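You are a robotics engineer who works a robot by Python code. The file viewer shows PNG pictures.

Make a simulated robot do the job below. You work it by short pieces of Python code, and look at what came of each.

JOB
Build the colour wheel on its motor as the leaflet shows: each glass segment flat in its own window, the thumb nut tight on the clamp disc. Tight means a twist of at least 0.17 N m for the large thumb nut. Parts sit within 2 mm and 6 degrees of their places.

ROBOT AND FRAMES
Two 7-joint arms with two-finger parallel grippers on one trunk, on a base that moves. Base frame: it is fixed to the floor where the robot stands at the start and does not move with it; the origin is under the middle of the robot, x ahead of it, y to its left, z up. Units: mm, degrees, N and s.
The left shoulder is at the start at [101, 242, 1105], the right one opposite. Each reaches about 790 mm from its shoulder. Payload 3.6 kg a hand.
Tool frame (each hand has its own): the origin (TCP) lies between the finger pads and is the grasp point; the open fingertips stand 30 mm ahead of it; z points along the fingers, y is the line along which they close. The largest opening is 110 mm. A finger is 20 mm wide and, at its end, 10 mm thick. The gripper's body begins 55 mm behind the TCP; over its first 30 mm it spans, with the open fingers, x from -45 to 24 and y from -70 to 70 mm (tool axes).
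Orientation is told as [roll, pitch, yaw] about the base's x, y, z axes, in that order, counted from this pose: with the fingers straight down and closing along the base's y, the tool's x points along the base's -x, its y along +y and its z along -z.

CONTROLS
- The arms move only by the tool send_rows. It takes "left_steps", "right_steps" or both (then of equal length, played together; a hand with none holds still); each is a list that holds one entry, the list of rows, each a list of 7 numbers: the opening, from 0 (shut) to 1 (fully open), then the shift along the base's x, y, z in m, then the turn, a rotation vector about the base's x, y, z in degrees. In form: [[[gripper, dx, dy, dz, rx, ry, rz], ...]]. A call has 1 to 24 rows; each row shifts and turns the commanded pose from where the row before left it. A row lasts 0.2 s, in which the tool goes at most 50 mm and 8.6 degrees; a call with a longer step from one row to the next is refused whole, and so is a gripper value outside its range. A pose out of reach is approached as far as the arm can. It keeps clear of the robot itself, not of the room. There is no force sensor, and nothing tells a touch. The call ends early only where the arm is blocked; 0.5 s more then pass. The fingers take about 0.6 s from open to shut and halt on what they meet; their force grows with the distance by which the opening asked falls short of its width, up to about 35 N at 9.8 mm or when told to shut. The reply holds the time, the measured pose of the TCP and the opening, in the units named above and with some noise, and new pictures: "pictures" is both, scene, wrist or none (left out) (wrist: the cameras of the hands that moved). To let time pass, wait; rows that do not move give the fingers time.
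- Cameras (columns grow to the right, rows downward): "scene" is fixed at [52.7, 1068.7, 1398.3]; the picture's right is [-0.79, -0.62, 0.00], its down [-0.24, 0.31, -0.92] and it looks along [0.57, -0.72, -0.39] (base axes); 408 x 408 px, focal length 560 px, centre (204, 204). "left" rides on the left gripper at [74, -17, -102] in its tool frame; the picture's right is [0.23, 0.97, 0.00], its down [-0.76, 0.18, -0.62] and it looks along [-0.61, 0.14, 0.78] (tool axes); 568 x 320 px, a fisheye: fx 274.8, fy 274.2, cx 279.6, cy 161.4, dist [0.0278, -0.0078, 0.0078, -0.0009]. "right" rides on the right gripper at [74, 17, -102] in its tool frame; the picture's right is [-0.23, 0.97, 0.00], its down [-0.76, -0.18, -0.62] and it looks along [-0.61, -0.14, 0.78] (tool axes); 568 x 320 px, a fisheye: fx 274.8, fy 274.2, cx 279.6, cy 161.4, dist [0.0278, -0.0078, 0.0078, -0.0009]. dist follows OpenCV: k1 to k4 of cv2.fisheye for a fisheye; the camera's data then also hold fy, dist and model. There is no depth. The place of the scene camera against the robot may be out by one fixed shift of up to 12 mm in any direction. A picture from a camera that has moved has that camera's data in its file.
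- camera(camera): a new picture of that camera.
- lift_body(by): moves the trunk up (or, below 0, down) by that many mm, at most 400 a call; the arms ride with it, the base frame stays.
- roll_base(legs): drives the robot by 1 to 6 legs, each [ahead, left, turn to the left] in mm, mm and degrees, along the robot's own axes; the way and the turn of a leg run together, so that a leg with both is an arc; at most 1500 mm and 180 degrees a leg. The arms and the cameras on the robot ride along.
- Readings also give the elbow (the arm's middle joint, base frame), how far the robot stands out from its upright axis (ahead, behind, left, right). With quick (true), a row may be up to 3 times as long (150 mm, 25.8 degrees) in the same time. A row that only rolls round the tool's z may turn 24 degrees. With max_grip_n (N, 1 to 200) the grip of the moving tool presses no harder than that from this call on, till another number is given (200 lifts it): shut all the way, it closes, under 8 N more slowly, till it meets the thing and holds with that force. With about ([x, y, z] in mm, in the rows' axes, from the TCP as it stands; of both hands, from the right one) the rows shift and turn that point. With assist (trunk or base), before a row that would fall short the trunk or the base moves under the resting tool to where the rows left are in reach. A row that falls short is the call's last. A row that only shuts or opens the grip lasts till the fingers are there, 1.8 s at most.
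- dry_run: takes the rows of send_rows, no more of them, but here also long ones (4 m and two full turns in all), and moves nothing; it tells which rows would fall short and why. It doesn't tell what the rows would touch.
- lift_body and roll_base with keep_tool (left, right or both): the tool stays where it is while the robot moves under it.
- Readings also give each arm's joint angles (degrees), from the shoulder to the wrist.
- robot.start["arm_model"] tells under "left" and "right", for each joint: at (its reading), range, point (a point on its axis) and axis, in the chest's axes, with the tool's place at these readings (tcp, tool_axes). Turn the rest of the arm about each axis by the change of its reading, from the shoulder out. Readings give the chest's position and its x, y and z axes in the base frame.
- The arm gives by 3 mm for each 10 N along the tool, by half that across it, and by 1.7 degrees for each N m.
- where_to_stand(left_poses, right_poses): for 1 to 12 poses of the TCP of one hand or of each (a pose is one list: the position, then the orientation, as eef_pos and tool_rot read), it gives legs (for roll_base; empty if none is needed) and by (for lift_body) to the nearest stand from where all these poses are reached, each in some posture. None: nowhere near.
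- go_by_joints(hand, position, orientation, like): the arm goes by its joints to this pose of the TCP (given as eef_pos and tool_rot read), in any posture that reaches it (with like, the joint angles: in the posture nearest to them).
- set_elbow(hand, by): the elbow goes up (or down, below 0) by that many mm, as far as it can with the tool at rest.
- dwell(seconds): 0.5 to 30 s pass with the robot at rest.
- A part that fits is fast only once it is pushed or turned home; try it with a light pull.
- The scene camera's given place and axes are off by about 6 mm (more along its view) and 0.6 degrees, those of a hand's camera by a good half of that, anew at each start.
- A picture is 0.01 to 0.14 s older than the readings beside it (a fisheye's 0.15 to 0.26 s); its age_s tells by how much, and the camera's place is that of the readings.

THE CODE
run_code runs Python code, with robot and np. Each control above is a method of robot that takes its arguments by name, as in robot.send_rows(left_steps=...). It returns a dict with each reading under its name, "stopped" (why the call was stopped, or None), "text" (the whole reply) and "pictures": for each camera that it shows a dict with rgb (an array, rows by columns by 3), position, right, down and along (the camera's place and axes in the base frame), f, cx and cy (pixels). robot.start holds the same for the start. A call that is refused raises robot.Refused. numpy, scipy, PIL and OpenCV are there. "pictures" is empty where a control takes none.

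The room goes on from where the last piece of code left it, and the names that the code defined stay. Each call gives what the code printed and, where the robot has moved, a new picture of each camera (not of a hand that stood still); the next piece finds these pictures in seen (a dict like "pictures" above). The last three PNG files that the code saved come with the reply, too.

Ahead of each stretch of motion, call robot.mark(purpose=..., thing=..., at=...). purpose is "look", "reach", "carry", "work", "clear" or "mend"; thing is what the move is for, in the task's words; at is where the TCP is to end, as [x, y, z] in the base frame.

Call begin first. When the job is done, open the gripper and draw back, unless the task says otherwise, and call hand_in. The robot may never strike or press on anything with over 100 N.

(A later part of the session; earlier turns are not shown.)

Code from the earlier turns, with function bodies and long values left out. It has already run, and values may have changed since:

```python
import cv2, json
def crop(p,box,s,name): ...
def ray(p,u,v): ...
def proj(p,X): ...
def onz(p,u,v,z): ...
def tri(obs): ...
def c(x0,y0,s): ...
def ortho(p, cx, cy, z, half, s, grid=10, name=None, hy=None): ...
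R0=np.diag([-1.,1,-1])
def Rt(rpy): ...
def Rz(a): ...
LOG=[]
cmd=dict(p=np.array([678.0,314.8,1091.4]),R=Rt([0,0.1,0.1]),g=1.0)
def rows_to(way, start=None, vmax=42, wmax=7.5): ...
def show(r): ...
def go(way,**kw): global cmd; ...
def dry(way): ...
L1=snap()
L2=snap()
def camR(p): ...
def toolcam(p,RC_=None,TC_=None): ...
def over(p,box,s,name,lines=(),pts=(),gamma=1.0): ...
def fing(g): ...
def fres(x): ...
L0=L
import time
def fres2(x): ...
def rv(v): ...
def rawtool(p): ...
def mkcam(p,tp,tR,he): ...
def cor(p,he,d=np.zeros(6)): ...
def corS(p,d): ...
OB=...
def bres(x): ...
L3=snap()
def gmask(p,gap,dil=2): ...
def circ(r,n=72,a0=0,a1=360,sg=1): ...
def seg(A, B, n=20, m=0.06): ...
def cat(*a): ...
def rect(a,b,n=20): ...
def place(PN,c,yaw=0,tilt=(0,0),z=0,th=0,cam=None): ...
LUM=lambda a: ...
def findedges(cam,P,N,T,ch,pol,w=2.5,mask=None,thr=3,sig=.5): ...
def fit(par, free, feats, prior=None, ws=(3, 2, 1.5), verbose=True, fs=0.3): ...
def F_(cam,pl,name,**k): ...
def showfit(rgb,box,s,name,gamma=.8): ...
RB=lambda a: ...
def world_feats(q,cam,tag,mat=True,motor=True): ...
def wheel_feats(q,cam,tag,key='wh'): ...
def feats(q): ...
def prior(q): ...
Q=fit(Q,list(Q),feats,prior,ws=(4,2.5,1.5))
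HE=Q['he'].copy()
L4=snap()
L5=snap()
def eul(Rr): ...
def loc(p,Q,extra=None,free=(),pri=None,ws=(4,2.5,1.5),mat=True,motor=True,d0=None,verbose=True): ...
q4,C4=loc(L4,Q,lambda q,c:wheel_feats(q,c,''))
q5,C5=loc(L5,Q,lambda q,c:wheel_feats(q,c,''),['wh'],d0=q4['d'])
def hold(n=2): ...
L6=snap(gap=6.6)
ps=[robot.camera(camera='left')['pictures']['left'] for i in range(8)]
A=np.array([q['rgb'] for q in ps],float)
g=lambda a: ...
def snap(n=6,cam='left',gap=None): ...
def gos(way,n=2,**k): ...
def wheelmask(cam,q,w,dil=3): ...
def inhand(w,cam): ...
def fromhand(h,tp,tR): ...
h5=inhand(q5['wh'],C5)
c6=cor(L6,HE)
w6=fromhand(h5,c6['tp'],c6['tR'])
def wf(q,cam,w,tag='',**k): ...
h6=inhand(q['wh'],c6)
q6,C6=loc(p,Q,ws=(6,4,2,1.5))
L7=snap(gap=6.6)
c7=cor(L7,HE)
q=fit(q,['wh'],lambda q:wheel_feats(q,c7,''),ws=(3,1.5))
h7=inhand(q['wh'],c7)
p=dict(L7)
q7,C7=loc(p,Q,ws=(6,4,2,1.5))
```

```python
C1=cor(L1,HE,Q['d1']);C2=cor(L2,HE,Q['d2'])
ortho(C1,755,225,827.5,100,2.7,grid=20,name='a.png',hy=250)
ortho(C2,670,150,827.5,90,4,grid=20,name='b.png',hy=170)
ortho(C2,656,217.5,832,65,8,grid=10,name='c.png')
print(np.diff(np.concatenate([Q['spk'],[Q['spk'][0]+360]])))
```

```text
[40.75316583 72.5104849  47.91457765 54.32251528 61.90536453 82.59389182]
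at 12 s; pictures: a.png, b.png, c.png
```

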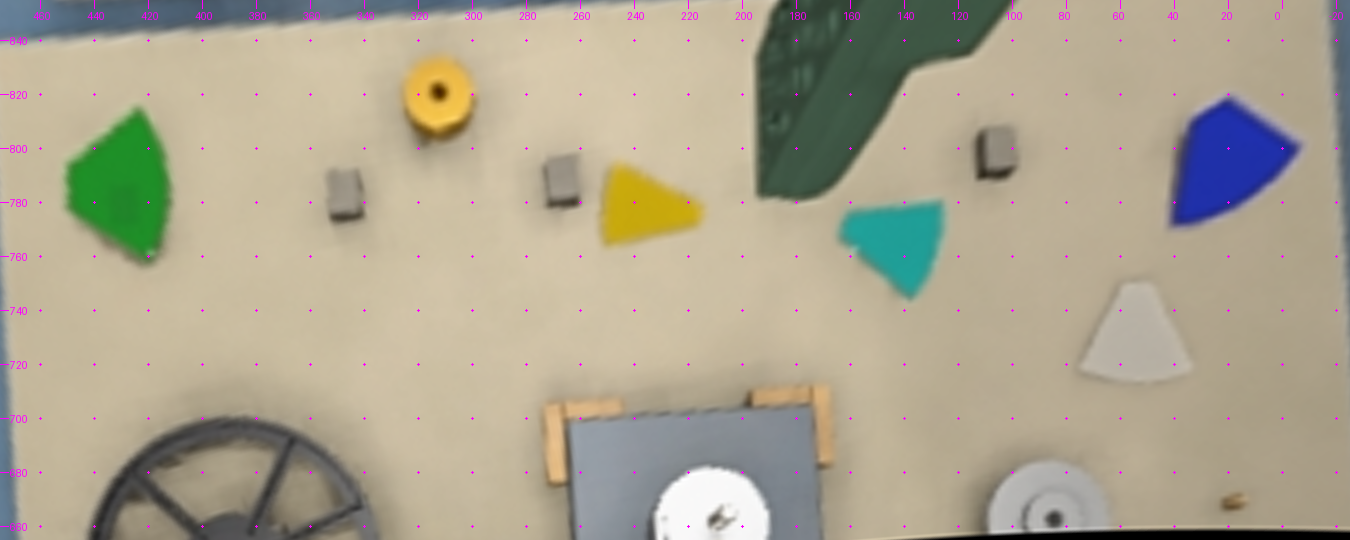

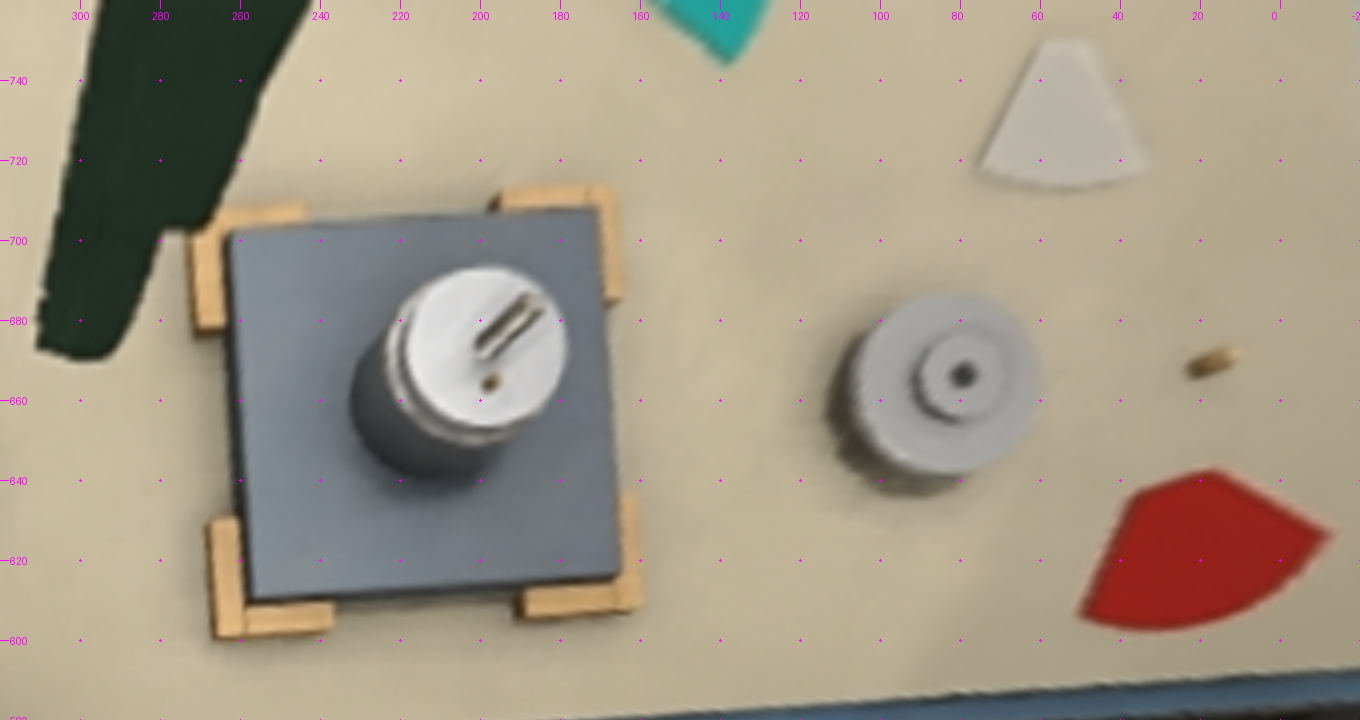

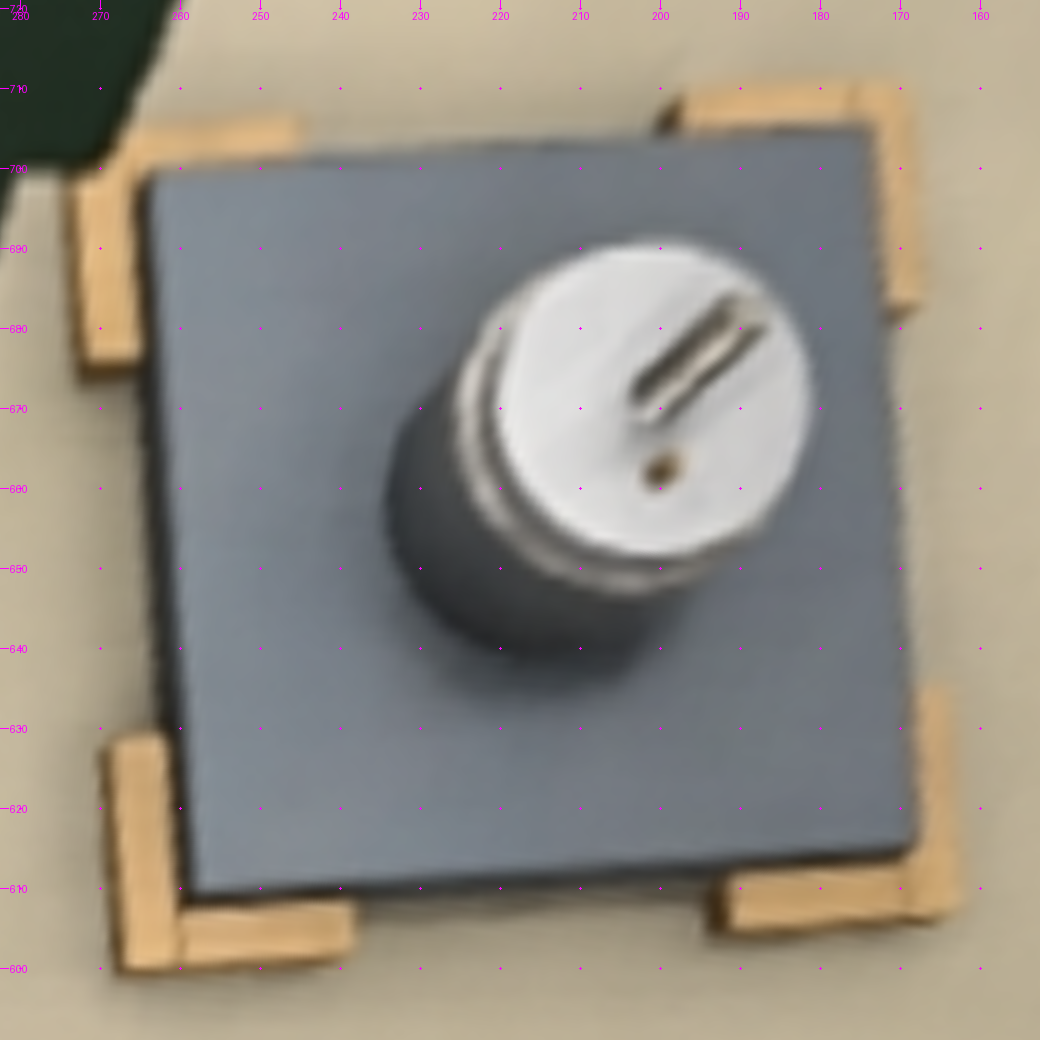

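```python
def fit2(par,blocks,free,prior=None,ws=(3,2,1.5),its=5,fs=.3,verbose=True,quiet=()):
    # blocks: list of (function(q)->features, keys it depends on)
    par={k:np.array(v,float) for k,v in par.items()}
    sz=[par[k].size for k in free];ix=np.cumsum([0]+sz);sl={k:range(a,b) for k,a,b in zip(free,ix[:-1],ix[1:])}
    def un(x):
        q=dict(par)
        for k,a,b in zip(free,ix[:-1],ix[1:]):q[k]=x[a:b].reshape(par[k].shape)
        return q
    x=np.concatenate([par[k].ravel() for k in free]);n=len(x)
    pr=(lambda x:np.concatenate([np.ravel(z) for z in prior(un(x))])) if prior else (lambda x:np.zeros(0))
    for w in ws:
        q=un(x);MM=[]
        for fn,keys in blocks:
            M=[]
            for f in fn(q):
                ok,m,nn=findedges(f['cam'],f['P'],f['N'],f['T'],f.get('ch',LUM),f.get('pol',0),min(w,f.get('w',9)),f.get('mask'),f.get('thr',3))
                if f.get('use') is not None:ok&=f['use']
                M.append((ok,m[ok],nn[ok]))
            MM.append(M)
        rb=lambda fn,M,q:[((proj(f['cam'],f['P'][ok])-m)*nn).sum(1)/fs for f,(ok,m,nn) in zip(fn(q),M)]
        Js=[];Es=[]
        for (fn,keys),M in zip(blocks,MM):
            e=np.concatenate(rb(fn,M,q));J=np.zeros((len(e),n))
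            for k in (free if keys is None else keys):
                for j in sl.get(k,()):
                    y=x.copy();y[j]+=1e-4;J[:,j]=np.clip((np.concatenate(rb(fn,M,un(y)))-e)/1e-4,-200,200)
            Js.append(J);Es.append(e)
        J=np.concatenate(Js);e=np.concatenate(Es);p0=pr(x);Jp=np.stack([(pr(x+1e-4*np.eye(n)[j])-p0)/1e-4 for j in range(n)],1)
        dx=np.zeros(n)
        for it in range(25):
            sc=max(1.,w*1.5*.75**it);W=1/(1+((e+J@dx)/sc)**2)
            H=(J*W[:,None]).T@J+Jp.T@Jp+np.eye(n)*1e-2
            dx=-np.linalg.solve(H,(J*W[:,None]).T@e+Jp.T@p0)
        x=x+dx
    q=un(x);sd=np.sqrt(np.diag(np.linalg.inv(H)))
    FF=[f for fn,k in blocks for f in fn(q)];M=[m for MMi in MM for m in MMi];fit.last=(FF,M)
    if verbose:
        E=[e for (fn,k),Mi in zip(blocks,MM) for e in rb(fn,Mi,q)]
        if verbose!=2:print(' | '.join('%s %d %.2f/%.2f'%(f.get('name',''),len(e),np.median(e)*fs,1.48*np.median(np.abs(e-np.median(e)))*fs) for f,e in zip(FF,E) if len(e)))
        for k,a,b in zip(free,ix[:-1],ix[1:]):
            if k not in quiet:print(' ',k,q[k].round(2),'+-',sd[a:b].round(2))
    return q
COL=['yellow','green','cyan','white','blue','red']
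CH=dict(yellow=lambda a:(a[...,0]+a[...,1])/2-a[...,2],cyan=lambda a:(a[...,1]+a[...,2])/2-a[...,0],red=lambda a:a[...,0]-a[...,1],
        green=lambda a:a[...,1]-(a[...,0]+a[...,2])/2,blue=lambda a:a[...,2]-(a[...,0]+a[...,1])/2,white=lambda a:a[...,2]-a[...,0])
def win(q,col):
    sp=np.concatenate([q['spk'],[q['spk'][0]+360]]);i=COL.index(col);return (sp[i]+sp[i+1])/2,sp[i+1]-sp[i]
def segcorners(q,col):
    al=np.radians(win(q,col)[1]/2);s_=q['so'];Rs=q['Rs'];xi=q['xi'][COL.index(col)]
    ao=al-np.arcsin(s_/Rs);yi=xi*np.tan(al)-s_/np.cos(al)
    return np.array([[xi,-yi,0],[Rs*np.cos(ao),-Rs*np.sin(ao),0],[Rs*np.cos(ao),Rs*np.sin(ao),0],[xi,yi,0]]),np.degrees(ao)
def segshape(q,col):
    K,ao=segcorners(q,col)
    return cat(seg(K[0],K[1],20,.07),circ(q['Rs'],20,-ao+3,ao-3),seg(K[2],K[3],20,.07),seg(K[3],K[0],5,.3))
def seg_feats(q,cam,col,tag='',key=None,**k):
    w=q[key or col]
    return [F_(cam,place(segshape(q,col),w[:3],w[3],w[4:6],th=q['ts'],cam=cam),tag+col[:3],ch=CH[col],pol=-1,thr=2.5,**k)]
def jig_feats(q,cam,tag=''):
    b,l_=q['jb'];E=[]
    for k in range(4):
        M=Rz(90*k);E+=[seg(M@[b,l_,0],M@[b,b,0],9,.12),seg(M@[b,b,0],M@[l_,b,0],9,.12)]
    pl=place(cat(*E),q['jig'][:3],q['jig'][3],cam=cam)
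    return [F_(cam,pl,tag+'jF',ch=RB,pol=-1,use=~pl[3],thr=2.5),F_(cam,pl,tag+'jN',pol=-1,use=pl[3])]
def nut_feats(q,cam,tag=''):
    pl=place(circ(q['rn'],40),q['nut'],th=q['tn'],cam=cam)
    return [F_(cam,pl,tag+'nut',ch=CH['yellow'],pol=-1,use=~pl[3]),F_(cam,place(circ(q['rnh'],16),q['nut']),tag+'nh',pol=1,thr=6)]
def sp0(ix_,iy,a,z,tl=(0,0)): return np.array([ix_-13*np.cos(np.radians(a)),iy-13*np.sin(np.radians(a)),z,a,*tl])
Q.update(so=1.3,Rs=50.5,xi=np.ones(6)*13,ts=1.5,yellow=sp0(776,215,84.6,827.5),cyan=sp0(771,163,-105.4,827.5),white=sp0(750,53,178.5,827.5),red=sp0(639,27,-162.5,827.5),
  jig=[656,217.5,832,3.75],jb=[52.5,23.],nut=[814.5,312,838],rn=12.7,tn=9.,rnh=2.6,wh6=fromhand(h6,np.zeros(3),R0))
V=[L0,L1,L2,L3,L4,L5,L6,L7]
for i,d in zip((4,5,6,7),(q4['d'],q5['d'],q6['d'],q7['d'])):Q['d%d'%i]=d
def mkblock(i,wheel,segs=('yellow','cyan','white','red'),held=None,nut=True):
    def fn(q):
        p=V[i];cam=cor(p,q['he'],q['d%d'%i]);t=str(i);o=[]
        if wheel:o+=wheel_feats(q,cam,t,key=wheel)
        if held:
            w=q[held];qq=dict(q);qq['_w']=fromhand((R0@w[:3],R0@rv([w[4],w[5],0])@Rz(w[3])),cam['tp'],cam['tR']);o+=wheel_feats(qq,cam,t,key='_w')
        if 'mask2' in p:cam=dict(cam,mask=p['mask2'])
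        o+=world_feats(q,cam,t)+jig_feats(q,cam,t)
        if nut:o+=nut_feats(q,cam,t)
        for s__ in segs:o+=seg_feats(q,cam,s__,t)
        return o
    return fn,[k for k in Q if not(k[0]=='d' and k[1:].isdigit())]+['d%d'%i]
blocks=[mkblock(i,'wh') for i in range(5)]+[mkblock(5,None,held='wh5'),mkblock(6,None,held='wh6'),mkblock(7,None,held='wh6')]
Q['wh5']=fromhand(h5,np.zeros(3),R0)
blocks=[mkblock(i,'wh') for i in range(5)]+[mkblock(5,None,held='wh5'),mkblock(6,None,held='wh6'),mkblock(7,None,held='wh6')]
SIG={0:(.7,.07),1:(1.2,.1),2:(1.5,.25),3:(1.5,.2),4:(1.5,.1),5:(.7,.07),6:(2,.6),7:(.7,.07)}
def prior(q):
    o=[fres2(np.concatenate([q['he'],q['hw']])),q['wh'][4:]/.2,q['pm'][1]/.001,(q['dl']-2)/.7,(q['tw']-4)/1,q['zm']/.2,(q['ts']-1.8)/.6,(q['jb'][1]-23)/.01,(q['tn']-9)/.01,(q['xi']-12.5)/2]
    for k in ('yellow','cyan','white','red'):o+=[q[k][4:]/.02,(q[k][2]-q['ts']-q['mat'][2])/.05]
    for i in SIG:o+=[q['d%d'%i][:3]/SIG[i][0],q['d%d'%i][3:]/SIG[i][1]]
    return o
t0=time.time()
Q2=fit2(Q,blocks,list(Q),prior,ws=(3,2,1.5));print(time.time()-t0)
showfit(L7['rgb'],(200,0,568,250),3.6,'a.png');showfit(L2['rgb'],(0,20,300,220),4.4,'b.png')
C7=cor(L7,Q2['he'],Q2['d7']);w=Q2['wh6'];h7=(R0@w[:3],R0@rv([w[4],w[5],0])@Rz(w[3]))
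print(C7['tp'],eul(C7['tR']),fromhand(h7,C7['tp'],C7['tR']).round(2))
```

```text
0Ro 120 0.06/0.18 | 0Ri 61 0.01/0.18 | 0sp 111 0.15/0.27 | 0mk 19 -0.36/0.25 | 0mat 49 -0.03/0.10 | 0plF 29 0.20/0.30 | 0plN 40 0.23/0.19 | 0fl 60 -0.02/0.20 | 0jF 23 -1.17/0.29 | 0jN 27 0.33/0.27 | 0cya 17 0.10/0.05 | 0red 65 0.05/0.09 | 1Ro 83 0.03/0.18 | 1Ri 42 -0.11/0.24 | 1sp 91 0.09/0.24 | 1mk 20 -0.17/0.06 | 1mat 98 -0.06/0.09 | 1plF 37 0.01/0.14 | 1plN 15 0.36/0.11 | 1fl 28 -0.46/0.37 | 1jF 27 0.17/0.04 | 1jN 9 0.22/0.35 | 1nut 20 -0.05/0.09 | 1nh 16 0.12/0.13 | 1yel 65 0.05/0.12 | 1cya 65 -0.01/0.10 | 1whi 65 -0.20/0.22 | 2Ro 91 -0.09/0.16 | 2Ri 52 -0.09/0.19 | 2sp 98 -0.09/0.28 | 2mk 20 -0.17/0.22 | 2mat 76 -0.00/0.07 | 2plF 46 0.03/0.11 | 2plN 45 -0.01/0.12 | 2fl 59 -0.06/0.16 | 2jF 29 -0.05/0.14 | 2jN 27 0.06/0.08 | 2nut 13 0.15/0.10 | 2nh 16 0.09/0.13 | 2cya 65 0.03/0.09 | 2whi 65 -0.13/0.20 | 2red 65 0.03/0.12 | 3Ro 98 -0.04/0.11 | 3Ri 61 -0.06/0.18 | 3sp 77 -0.07/0.18 | 3mk 20 -0.12/0.14 | 3mat 50 0.04/0.18 | 3plF 18 -0.06/0.15 | 3plN 44 -0.04/0.12 | 3fl 30 0.03/0.16 | 3jF 9 -0.81/0.13 | 3jN 27 -0.04/0.11 | 3whi 65 -0.06/0.23 | 4Ro 97 -0.01/0.12 | 4Ri 59 0.03/0.15 | 4sp 77 -0.00/0.15 | 4mk 15 0.05/0.14 | 4mat 41 0.07/0.14 | 4plF 14 -0.16/0.10 | 4plN 43 -0.04/0.12 | 4fl 12 0.16/0.20 | 4jF 3 0.01/0.06 | 4jN 27 -0.06/0.11 | 4whi 65 0.15/0.21 | 5Ro 77 0.01/0.12 | 5Ri 53 0.04/0.13 | 5sp 78 -0.02/0.14 | 5mk 20 0.08/0.06 | 5mat 41 0.05/0.12 | 5plF 14 -0.18/0.15 | 5plN 42 0.01/0.11 | 5fl 11 0.27/0.28 | 5jF 3 -0.09/0.14 | 5jN 27 -0.05/0.18 | 5whi 65 -0.01/0.14 | 6Ro 74 -0.02/0.08 | 6Ri 40 0.09/0.15 | 6sp 77 0.05/0.15 | 6mk 20 0.08/0.08 | 6mat 42 -0.01/0.07 | 6plF 9 -0.07/0.07 | 6plN 42 0.02/0.16 | 6fl 31 -0.03/0.29 | 6jF 2 0.07/0.11 | 6jN 27 0.07/0.11 | 6nut 20 -0.00/0.07 | 6nh 16 -0.03/0.13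 | 6yel 30 0.02/0.06 | 6cya 29 -0.08/0.06 | 7Ro 76 0.06/0.14 | 7Ri 42 0.03/0.08 | 7sp 57 0.04/0.16 | 7mk 20 0.05/0.07 | 7mat 32 0.08/0.11 | 7plF 1 0.05/0.00 | 7plN 34 0.01/0.38 | 7fl 13 -0.30/0.44 | 7jF 3 0.12/0.07 | 7jN 27 -0.07/0.13 | 7nut 20 -0.00/0.06 | 7nh 16 -0.10/0.09 | 7yel 65 0.03/0.11 | 7cya 28 0.02/0.07
  he [-0.04 -4.1   3.13 -0.3   0.15  0.11] +- [0.37 0.25 0.63 0.04 0.04 0.12]
  hw [-0.56  1.21] +- [0.13 0.22]
  mat [715.86 222.67 825.86   3.59] +- [0.66 0.56 0.89 0.12]
  matsz [139.77 249.49] +- [0.37 0.65]
  plate [654.52 218.13 836.92   3.69] +- [0.55 0.47 0.87 0.13]
  hp 44.47 +- [0.12]
  zf 863.73 +- [0.83]
  rf 17.02 +- [0.05]
  wh [ 643.42  385.61  838.07 -104.58   -0.04    0.11] +- [0.59 0.44 0.87 0.61 0.06 0.06]
  Ro 53.35 +- [0.14]
  Ri 46.36 +- [0.12]
  tw 3.67 +- [0.05]
  dl 2.07 +- [0.06]
  hs 2.71 +- [0.02]
  spk [ 39.57  79.52 152.24 200.13 254.47 316.33] +- [0.62 0.61 0.61 0.61 0.61 0.6 ]
  rm 3.12 +- [0.02]
  pm [8.32 0.  ] +- [0.07 0.  ]
  zm -0.1 +- [0.15]
  d0 [ 0.29 -0.13  0.37  0.02  0.05 -0.12] +- [0.54 0.48 0.52 0.04 0.05 0.04]
  d1 [-2.77  0.16 -0.11  0.01 -0.05 -0.13] +- [0.47 0.47 0.5  0.05 0.06 0.04]
  d2 [ 0.58  0.26 -0.7   0.01 -0.01 -0.15] +- [0.38 0.38 0.37 0.04 0.05 0.04]
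  d3 [-0.14 -0.28  0.1   0.06  0.65  0.04] +- [0.38 0.38 0.39 0.04 0.05 0.04]
  so 2.04 +- [0.16]
  Rs 49.9 +- [0.37]
  xi [13.92 12.5  13.98 13.28 12.5  14.  ] +- [0.37 1.96 0.37 0.38 1.96 0.37]
  ts 1.63 +- [0.11]
  yellow [772.94 201.11 827.53  82.88   0.     0.  ] +- [0.79 0.72 0.89 0.28 0.02 0.02]
  cyan [ 775.1   175.34  827.51 -107.53    0.      0.  ] +- [0.8  0.75 0.89 0.29 0.02 0.02]
  white [762.49  53.48 827.53 178.81  -0.     0.01] +- [0.92 0.89 0.89 0.3  0.02 0.02]
  red [ 651.43   30.82  827.51 -161.41    0.      0.  ] +- [0.8  0.86 0.89 0.29 0.02 0.02]
  jig [654.52 218.23 832.42   3.63] +- [0.55 0.47 0.88 0.12]
  jb [52.21 23.  ] +- [0.14 0.01]
  nut [812.98 311.56 838.96] +- [0.89 0.62 0.9 ]
  rn 11.84 +- [0.07]
  tn 9.0 +- [0.01]
  rnh 2.97 +- [0.06]
  wh6 [ -0.98  49.56 -21.12 -86.87   0.47  -0.26] +- [0.43 0.24 0.69 0.62 0.09 0.07]
  d4 [-0.26  0.92  2.08  0.04  0.02 -0.1 ] +- [0.38 0.38 0.43 0.04 0.05 0.04]
  d5 [-0.06  0.72  0.14  0.06 -0.06 -0.11] +- [0.38 0.38 0.43 0.04 0.05 0.04]
  d6 [ 0.04  1.44  0.39 -0.09  0.09  1.  ] +- [0.44 0.46 0.4  0.06 0.07 0.04]
  d7 [ 0.67 -1.02 -0.84 -0.08  0.06  0.32] +- [0.44 0.45 0.4  0.05 0.05 0.04]
  wh5 [ -0.96  49.47 -20.77 -86.91   0.78  -0.3 ] +- [0.43 0.24 0.69 0.62 0.11 0.09]
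38.01417517662048
[605.93474823 213.96119546 908.22265715] [ -0.25836448  -0.01736975 -89.42249688] [ 655.39  215.43  886.88 -176.29   -0.28   -0.22]
at 12 s; pictures: a.png, b.png
```

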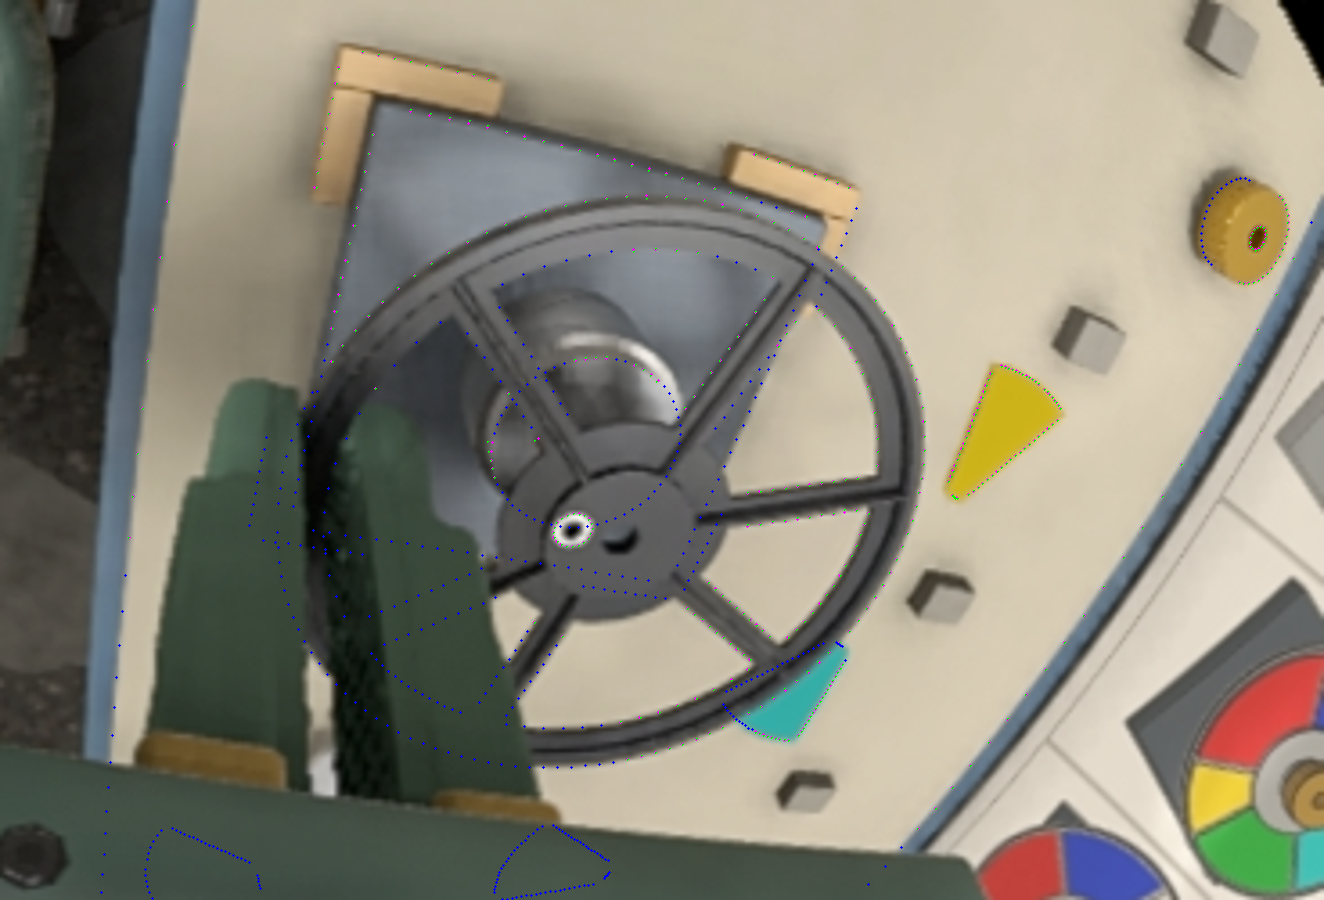

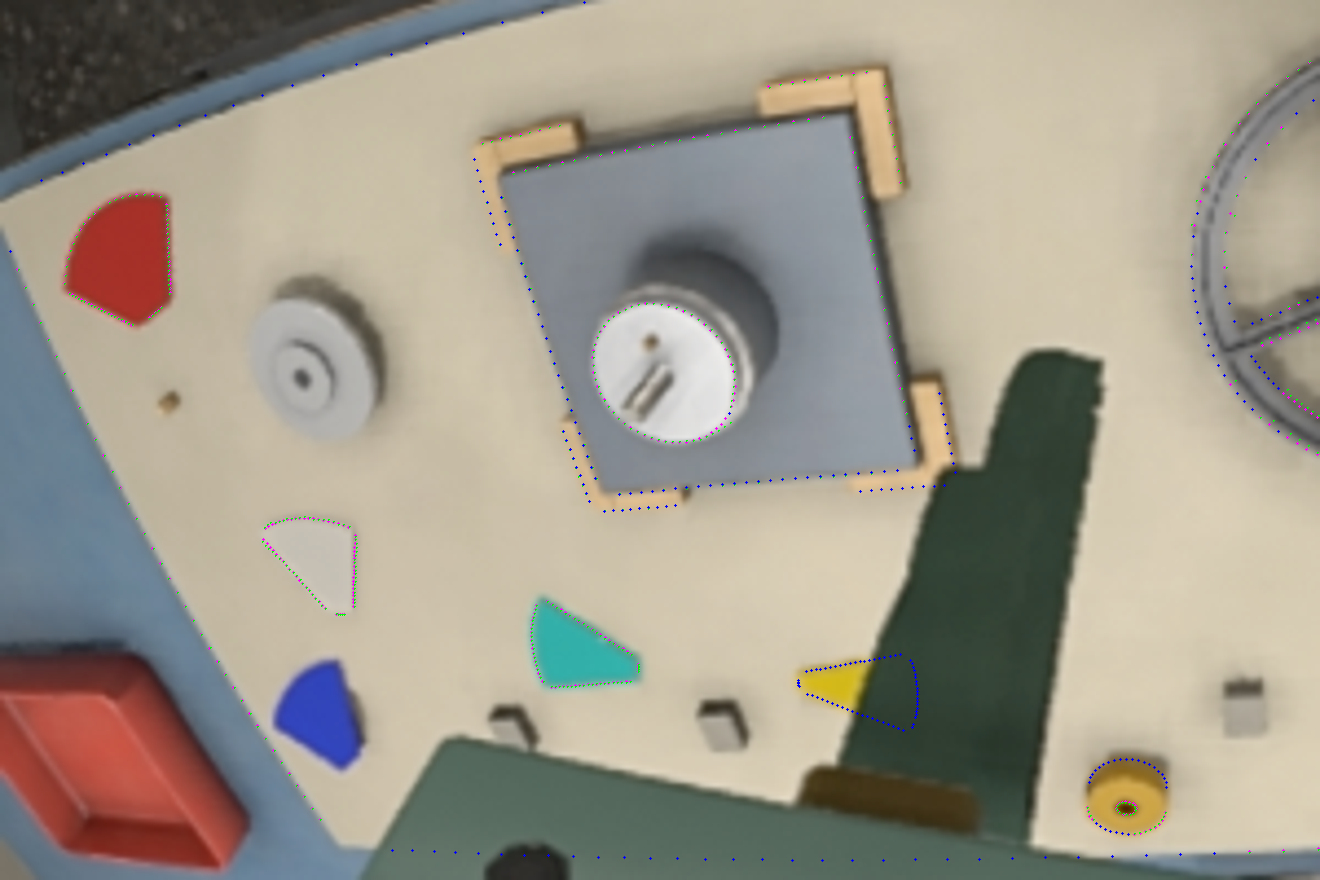

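```python
Q=Q2;HE=Q['he'].copy()
def static(q,cam,segs=(),nut=True,t='',flange=True):
    o=world_feats(q,cam,t)+jig_feats(q,cam,t)
    if not flange:o=[f for f in o if f['name']!=t+'fl']
    if nut:o+=nut_feats(q,cam,t)
    for s__ in segs:o+=seg_feats(q,cam,s__,t)
    return o
def locate(p,fn,free=(),pri=None,ws=(5,3,2,1.5),q0=None,verbose=True,sig=(1.,.2)):
    q=dict(q0 or Q);q.setdefault('d',np.zeros(6))
    q=fit2(q,[(lambda q:fn(q,cor(p,q['he'],q['d'])),None)],['d',*free],lambda q:[q['d'][:3]/sig[0],q['d'][3:]/sig[1]]+(pri(q) if pri else []),ws=ws,verbose=verbose)
    cam=cor(p,q['he'],q['d']);print('tool',cam['tp'].round(2),eul(cam['tR']).round(2),'cmd',p['cmd']['p'].round(2),eul(p['cmd']['R']).round(2))
    return q,cam
def heldwheel(p,h):
    c_=cor(p,HE);q=dict(Q);q['wh']=fromhand(h,c_['tp'],c_['tR'])
    q=fit2(q,[(lambda q:wheel_feats(q,c_,''),None)],['wh'],ws=(4,2.5,1.5,1.5),verbose=False)
    p['mask2']=p['mask']|wheelmask(c_,q,q['wh']);h=inhand(q['wh'],c_)
    q,C=locate(p,lambda q,c_:static(q,dict(c_,mask=p['mask2']),('yellow','cyan'),flange=False))
    w=fromhand(h,C['tp'],C['tR']);print('wheel',w.round(2),'inhand',h[0].round(2),'to go',(Q['plate'][:2]-w[:2]).round(2))
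    return h,C,w
r=gos([(cmd['p']+[-0.85,2.6,-0.7],-89.5,None,1)],n=3)
L8=snap(gap=6.6);h8,C8,w8=heldwheel(L8,h7)
crop(L8,(300,70,430,190),9,'b.png')
```

```text
t 12.8 pos [604.8, 216.5, 908.9] rot [-0.2, 0.0, -89.6] gap 6.7 q [95.4, 58.8, -83.3, 138.0, 125.1, -113.8, 26.6] stopped None
cmd [605.35 218.3  908.8 ]
mat 32 0.05/0.08 | plF 3 0.00/0.01 | plN 25 0.05/0.22 | jF 3 0.24/0.06 | jN 27 -0.07/0.07 | nut 20 0.03/0.09 | nh 16 -0.11/0.06 | yel 65 0.08/0.07 | cya 32 0.01/0.05
  d [ 0.09 -0.99  0.16  0.09  0.03 -0.09] +- [0.07 0.07 0.18 0.03 0.05 0.02]
tool [604.96 216.62 907.61] [ -0.24   0.01 -89.89] cmd [605.35 218.3  908.8 ] [  0.    0.  -89.5]
wheel [ 654.41  217.7   886.26 -176.71   -0.26   -0.12] inhand [ 0.99 49.53 21.14] to go [0.12 0.43]
at 13 s; pictures: scene, b.png
```

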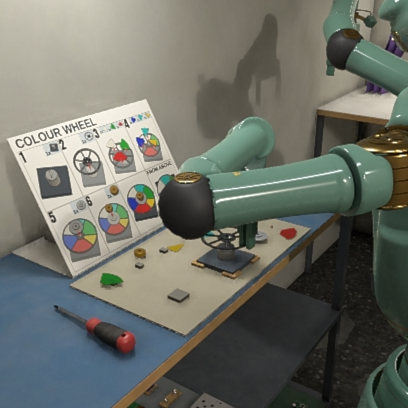

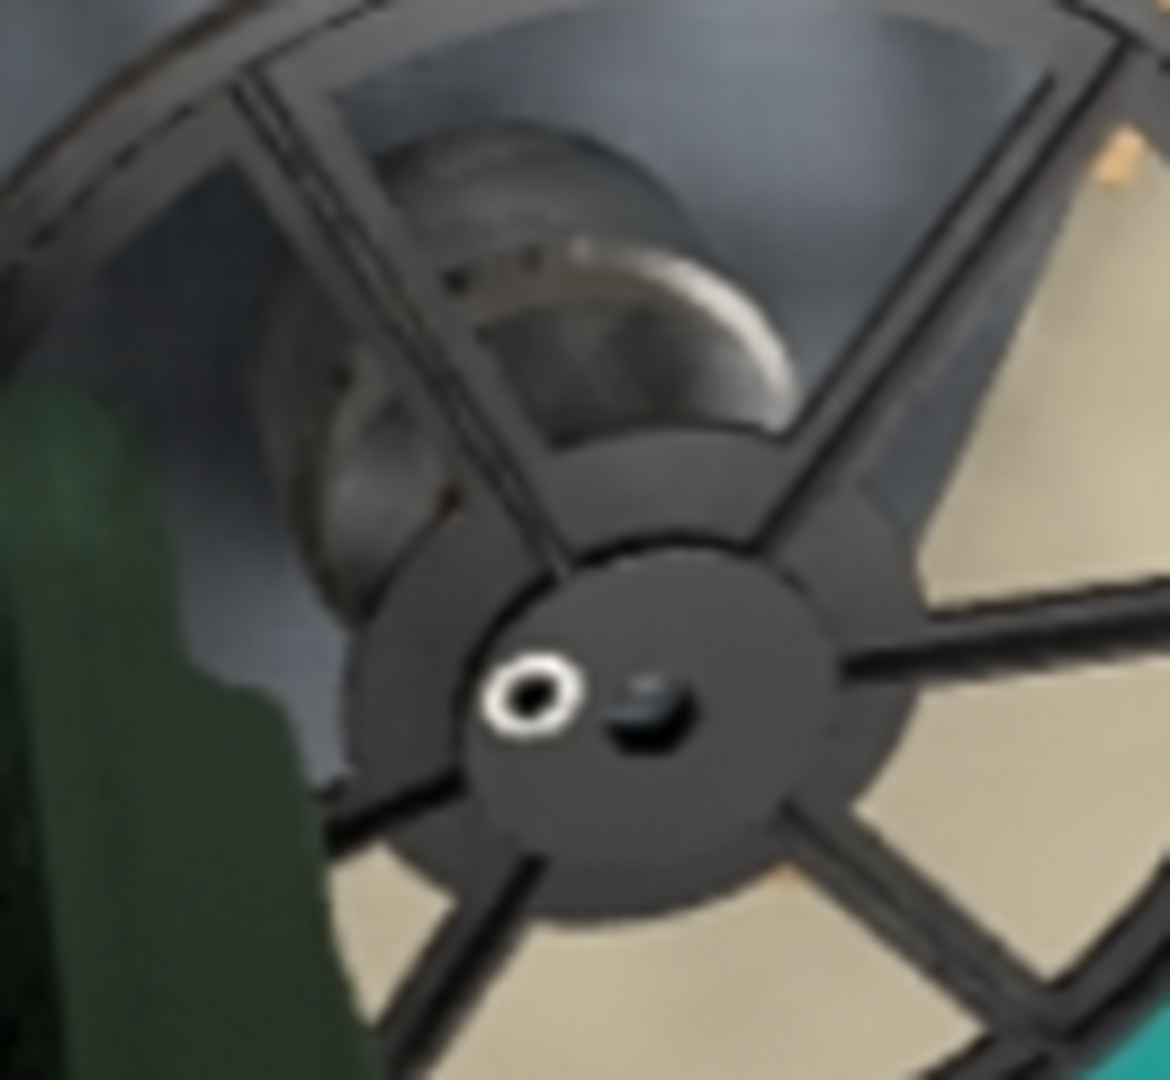

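```python
CC={i:cor(V[i],HE,Q['d%d'%i]) for i in range(8)}
for n,ex in (('pin',[(3,(248/2.4-.5,406/2.4-.5))]),('top',[])):
    X,e=tri([(CC[v],*uv) for v,uv in OB[n]+ex if v!='S']);d=X[:2]-Q['plate'][:2];print(n,X.round(2),e,d.round(2),np.degrees(np.arctan2(d[1],d[0])))
r=gos([(cmd['p']+[0.12,0.43,-1.0],-89.2,None,1),(cmd['p']+[0.12,0.43,-7.0],-89.2,None,3)],n=3)
L9=snap(gap=6.6);h9,C9,w9=heldwheel(L9,h8)
crop(L9,(300,70,430,190),9,'b.png')
```

```text
pin [645.37 218.3  866.  ] [[0.1, -0.1], [-0.0, -0.0], [-0.0, 0.1], [-0.0, 0.2]] [-9.15  0.17] 178.9285505480822
top [654.26 218.5  881.41] [[-0.2, -0.1], [0.2, -0.1], [0.1, 0.2]] [-0.26  0.37] 125.12620750910813
t 14.3 pos [605.7, 218.6, 901.7] rot [-0.1, -0.1, -89.3] gap 6.7 q [94.1, 59.3, -83.5, 138.0, 123.4, -113.1, 26.1] stopped None
cmd [605.47 218.73 901.8 ]
mat 30 0.07/0.05 | plF 7 0.04/0.20 | plN 18 -0.17/0.48 | jF 2 0.20/0.02 | jN 27 -0.02/0.14 | nut 20 -0.01/0.10 | nh 16 -0.03/0.08 | yel 65 0.06/0.10 | cya 41 -0.02/0.07
  d [ 0.99 -0.76 -0.11  0.01  0.13 -0.1 ] +- [0.06 0.07 0.17 0.03 0.05 0.02]
tool [604.92 217.91 901.08] [ -0.28  -0.09 -89.56] cmd [605.47 218.73 901.8 ] [  0.    0.  -89.2]
wheel [ 654.35  218.96  879.7  -176.69   -0.37   -0.18] inhand [ 0.7  49.54 21.14] to go [ 0.17 -0.83]
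at 14 s; pictures: scene, left, b.png
```

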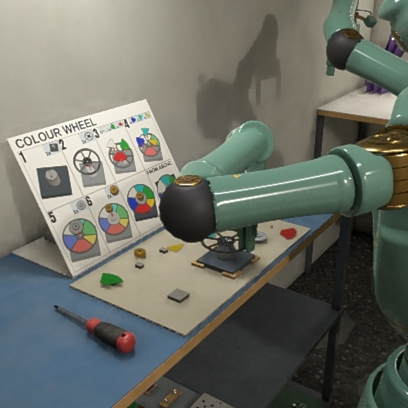

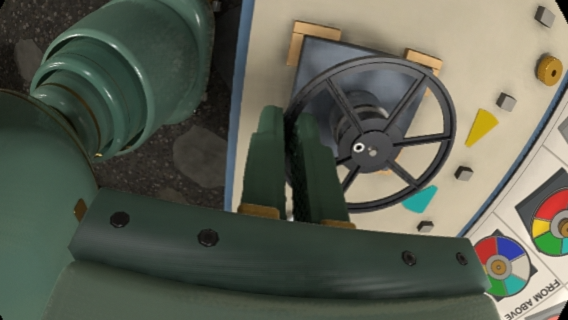

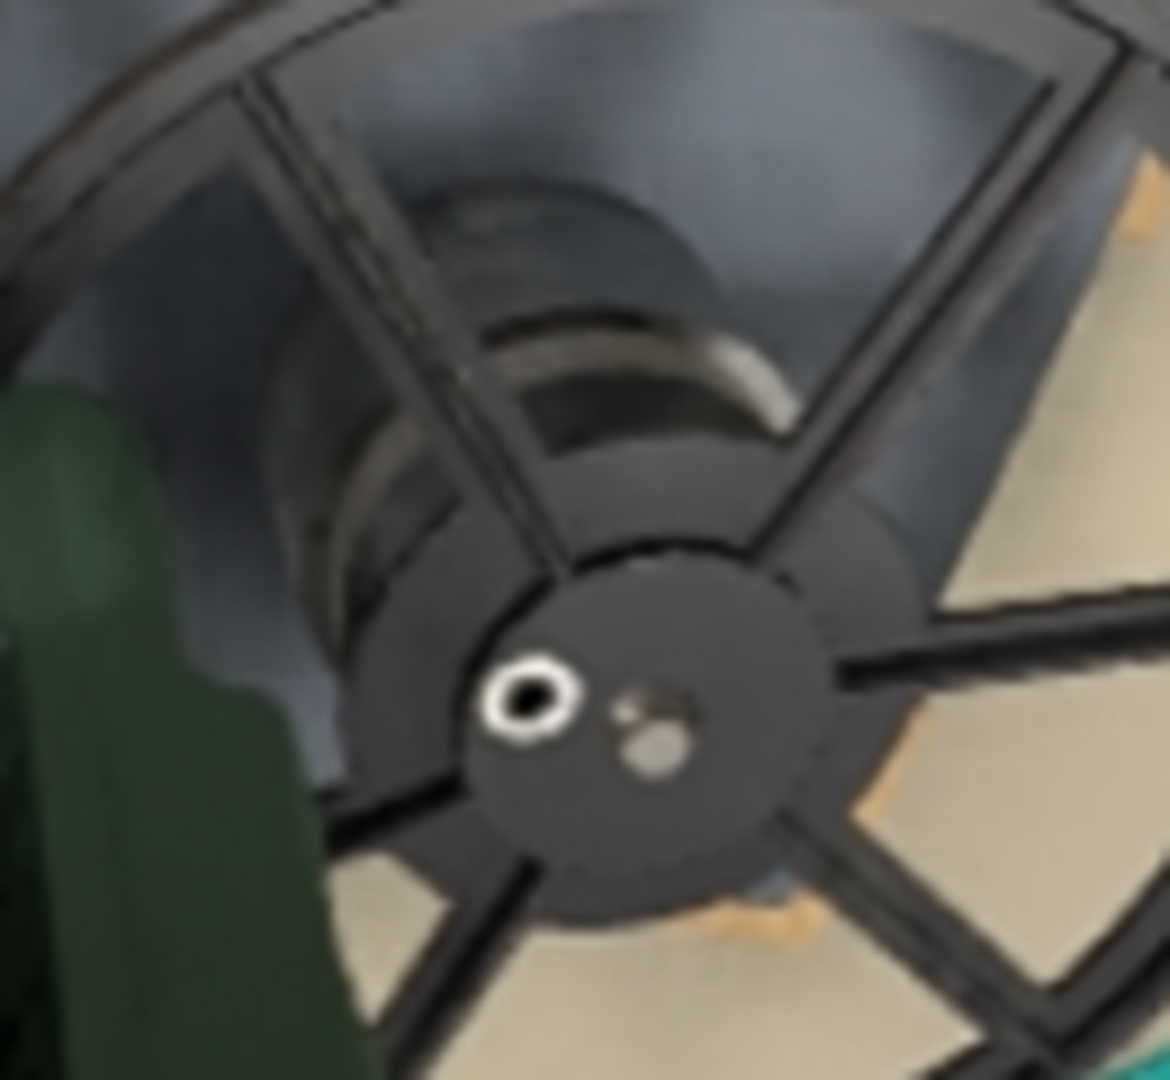

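```python
r=gos([(cmd['p']+[0.0,-0.5,-6.0],-89.1,None,2),(cmd['p']+[0.0,-0.6,-12.3],-89.1,None,3)],n=3)
L10=snap(gap=6.6);h10,C10,w10=heldwheel(L10,h9)
crop(L10,(300,70,430,190),9,'b.png')
```

```text
t 16.0 pos [605.4, 218.2, 889.0] rot [0.0, -0.2, -89.4] gap 6.7 q [91.9, 59.1, -83.9, 137.8, 120.2, -112.1, 25.5] stopped None
cmd [605.47 218.13 889.5 ]
mat 27 0.09/0.08 | plF 11 -0.01/0.06 | plN 14 -0.16/0.68 | jF 14 0.06/0.14 | jN 27 -0.01/0.09 | nut 5 0.08/0.01 | nh 9 -0.12/0.11 | yel 65 0.02/0.14 | cya 65 -0.04/0.04
  d [ 0.71 -0.9   0.57 -0.06  0.07 -0.18] +- [0.05 0.06 0.13 0.03 0.04 0.02]
tool [605.15 217.54 888.8 ] [ -0.18  -0.04 -89.52] cmd [605.47 218.13 889.5 ] [  0.    0.  -89.1]
wheel [ 654.54  218.65  868.06 -176.65   -0.26   -0.77] inhand [ 0.71 49.46 20.59] to go [-0.02 -0.52]
at 16 s; pictures: scene, left, b.png
```

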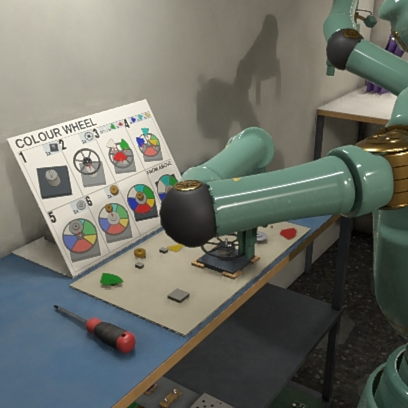

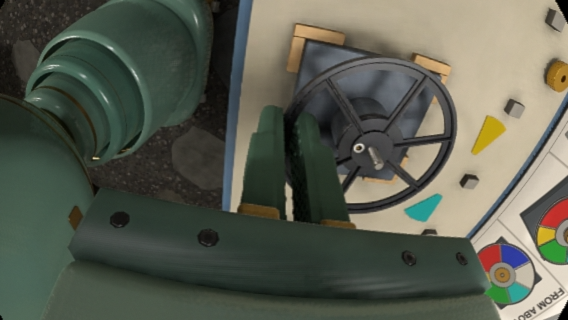

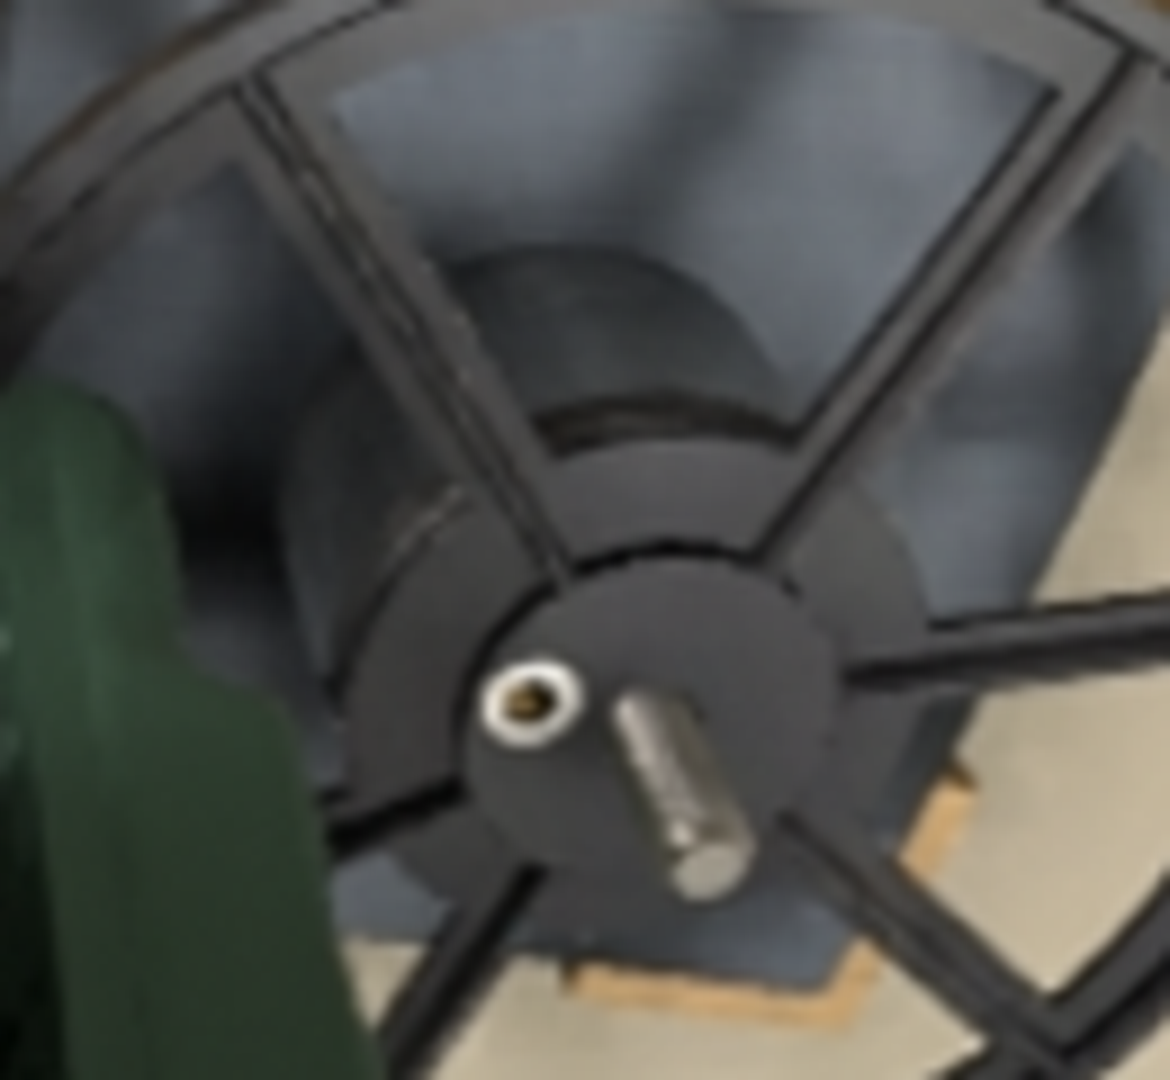

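```python
robot.mark(purpose="clear",thing="wheel",at=[612,214,930])
p_=cmd['p'].copy()
r=go([(p_,-89.1,20.)])
r=gos([(p_+[0,0,16],-89.1,None,1),([640,200,935],-90,46)],n=3)
L11=snap(gap=46)
q=dict(Q);q['wh']=w10.copy();c_=cor(L11,HE);L11['mask2']=L11['mask']|wheelmask(c_,q,w10,dil=5)
q11,C11=locate(L11,lambda q,c_:static(q,dict(c_,mask=L11['mask2']),('yellow','cyan','white'),flange=False)+wheel_feats(q,c_,''),['wh'],q0=q)
crop(L11,(190,0,420,200),5,'a.png')
dry([([731,54,900],-91.2,46),([731,54,856],-91.2,46),([731,54,910],-91.2,None),([674,243,910],-219.3,None),([674,243,898],-219.3,None)])
```

```text
t 16.6 pos [604.1, 218.4, 887.9] rot [-0.1, -0.2, -89.4] gap 19.4 q [91.8, 59.3, -83.9, 137.8, 120.1, -112.0, 25.3] stopped None
cmd [605.47 218.13 889.5 ]
t 17.9 pos [640.4, 201.4, 933.6] rot [-0.1, -0.1, -89.9] gap 45.9 q [100.4, 53.1, -82.9, 130.1, 130.9, -116.3, 25.9] stopped None
cmd [640. 200. 935.]
mat 34 0.05/0.07 | plF 14 -0.02/0.16 | jF 7 -0.22/0.30 | jN 6 0.36/0.12 | nut 21 -0.02/0.16 | nh 16 -0.12/0.05 | yel 65 -0.02/0.08 | cya 48 -0.07/0.06 | whi 17 -0.30/0.28 | Ro 76 -0.02/0.19 | Ri 63 -0.03/0.19 | sp 88 0.12/0.41 | mk 20 0.01/0.26
  d [ 0.12 -0.49 -0.2  -0.07  0.25 -0.22] +- [0.1  0.17 0.14 0.05 0.05 0.04]
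  wh [ 654.75  218.71  868.18 -176.21   -0.05    0.33] +- [0.07 0.12 0.16 0.07 0.14 0.13]
tool [639.48 200.55 934.67] [ -0.31  -0.14 -90.02] cmd [640. 200. 935.] [  0.   0. -90.]
every row is in reach
at 18 s; pictures: scene, left, a.png
```

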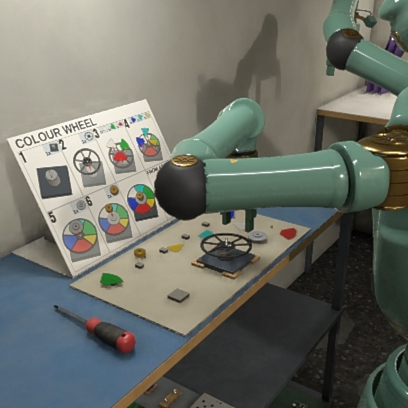

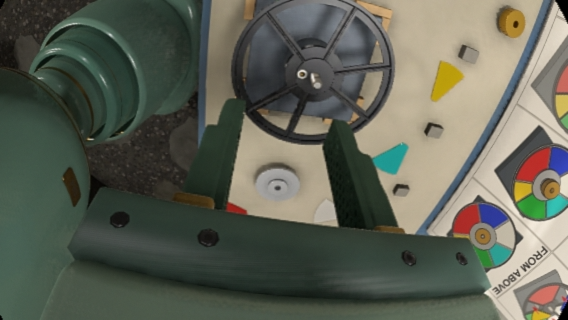

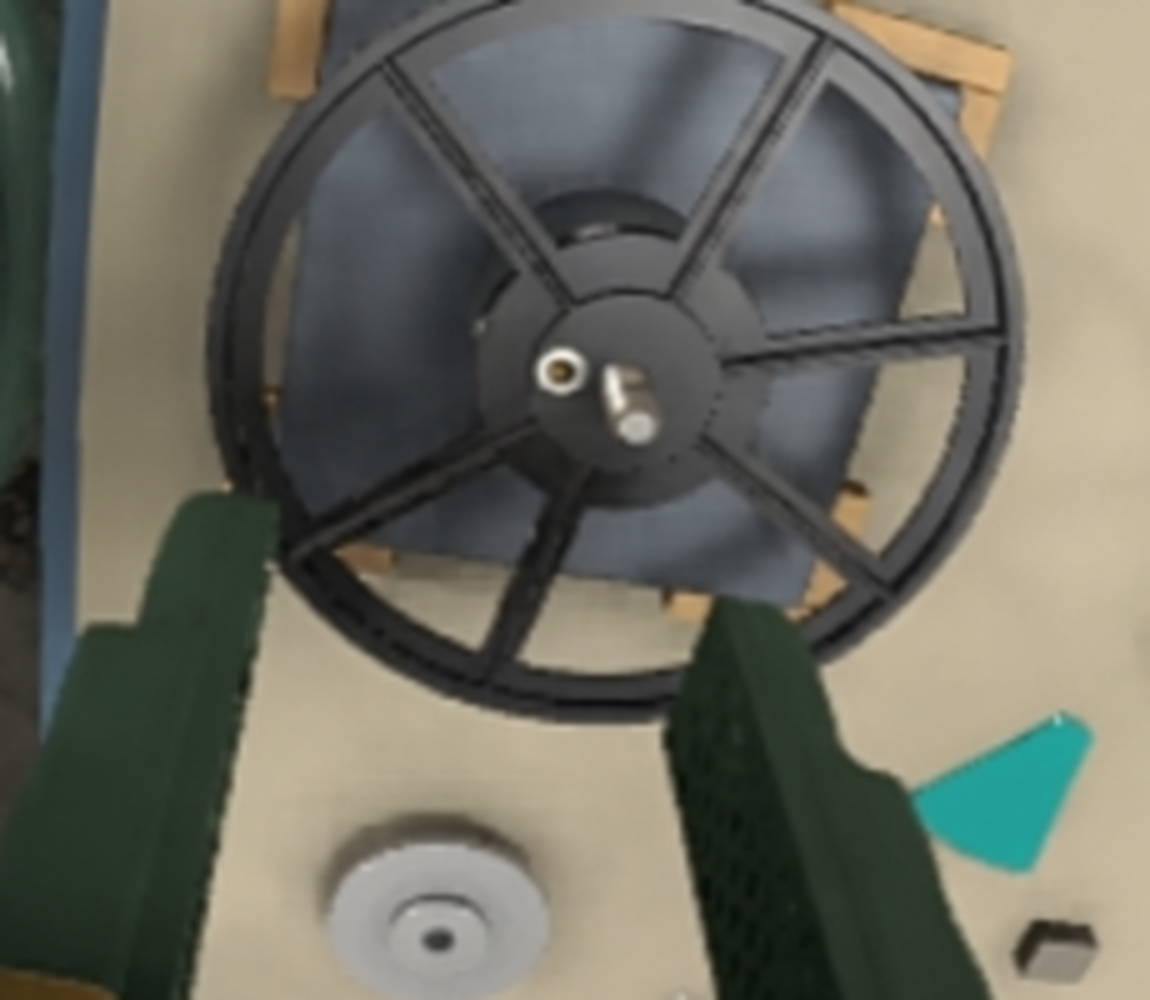

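```python
Q['wm']=q11['wh'].copy()
ortho(C11,654.7,218.7,868.15,58,10,grid=10,name='a.png')
robot.mark(purpose="reach",thing="white glass segment",at=[730.8,54.1,856])
r=gos([([712,90,918],-91,None),([731,54.1,885],-91.2,None),([731,54.1,867],-91.2,None,2)],n=3)
L12=snap(gap=46)
crop(L12,(170,20,420,220),5,'b.png')
```

```text
t 20.2 pos [731.1, 54.1, 867.1] rot [-0.1, -0.4, -90.9] gap 45.9 q [91.8, 21.3, -84.9, 97.7, 116.8, -112.6, 21.7] stopped None
cmd [731.   54.1 867. ]
at 20 s; pictures: scene, left, a.png, b.png
```

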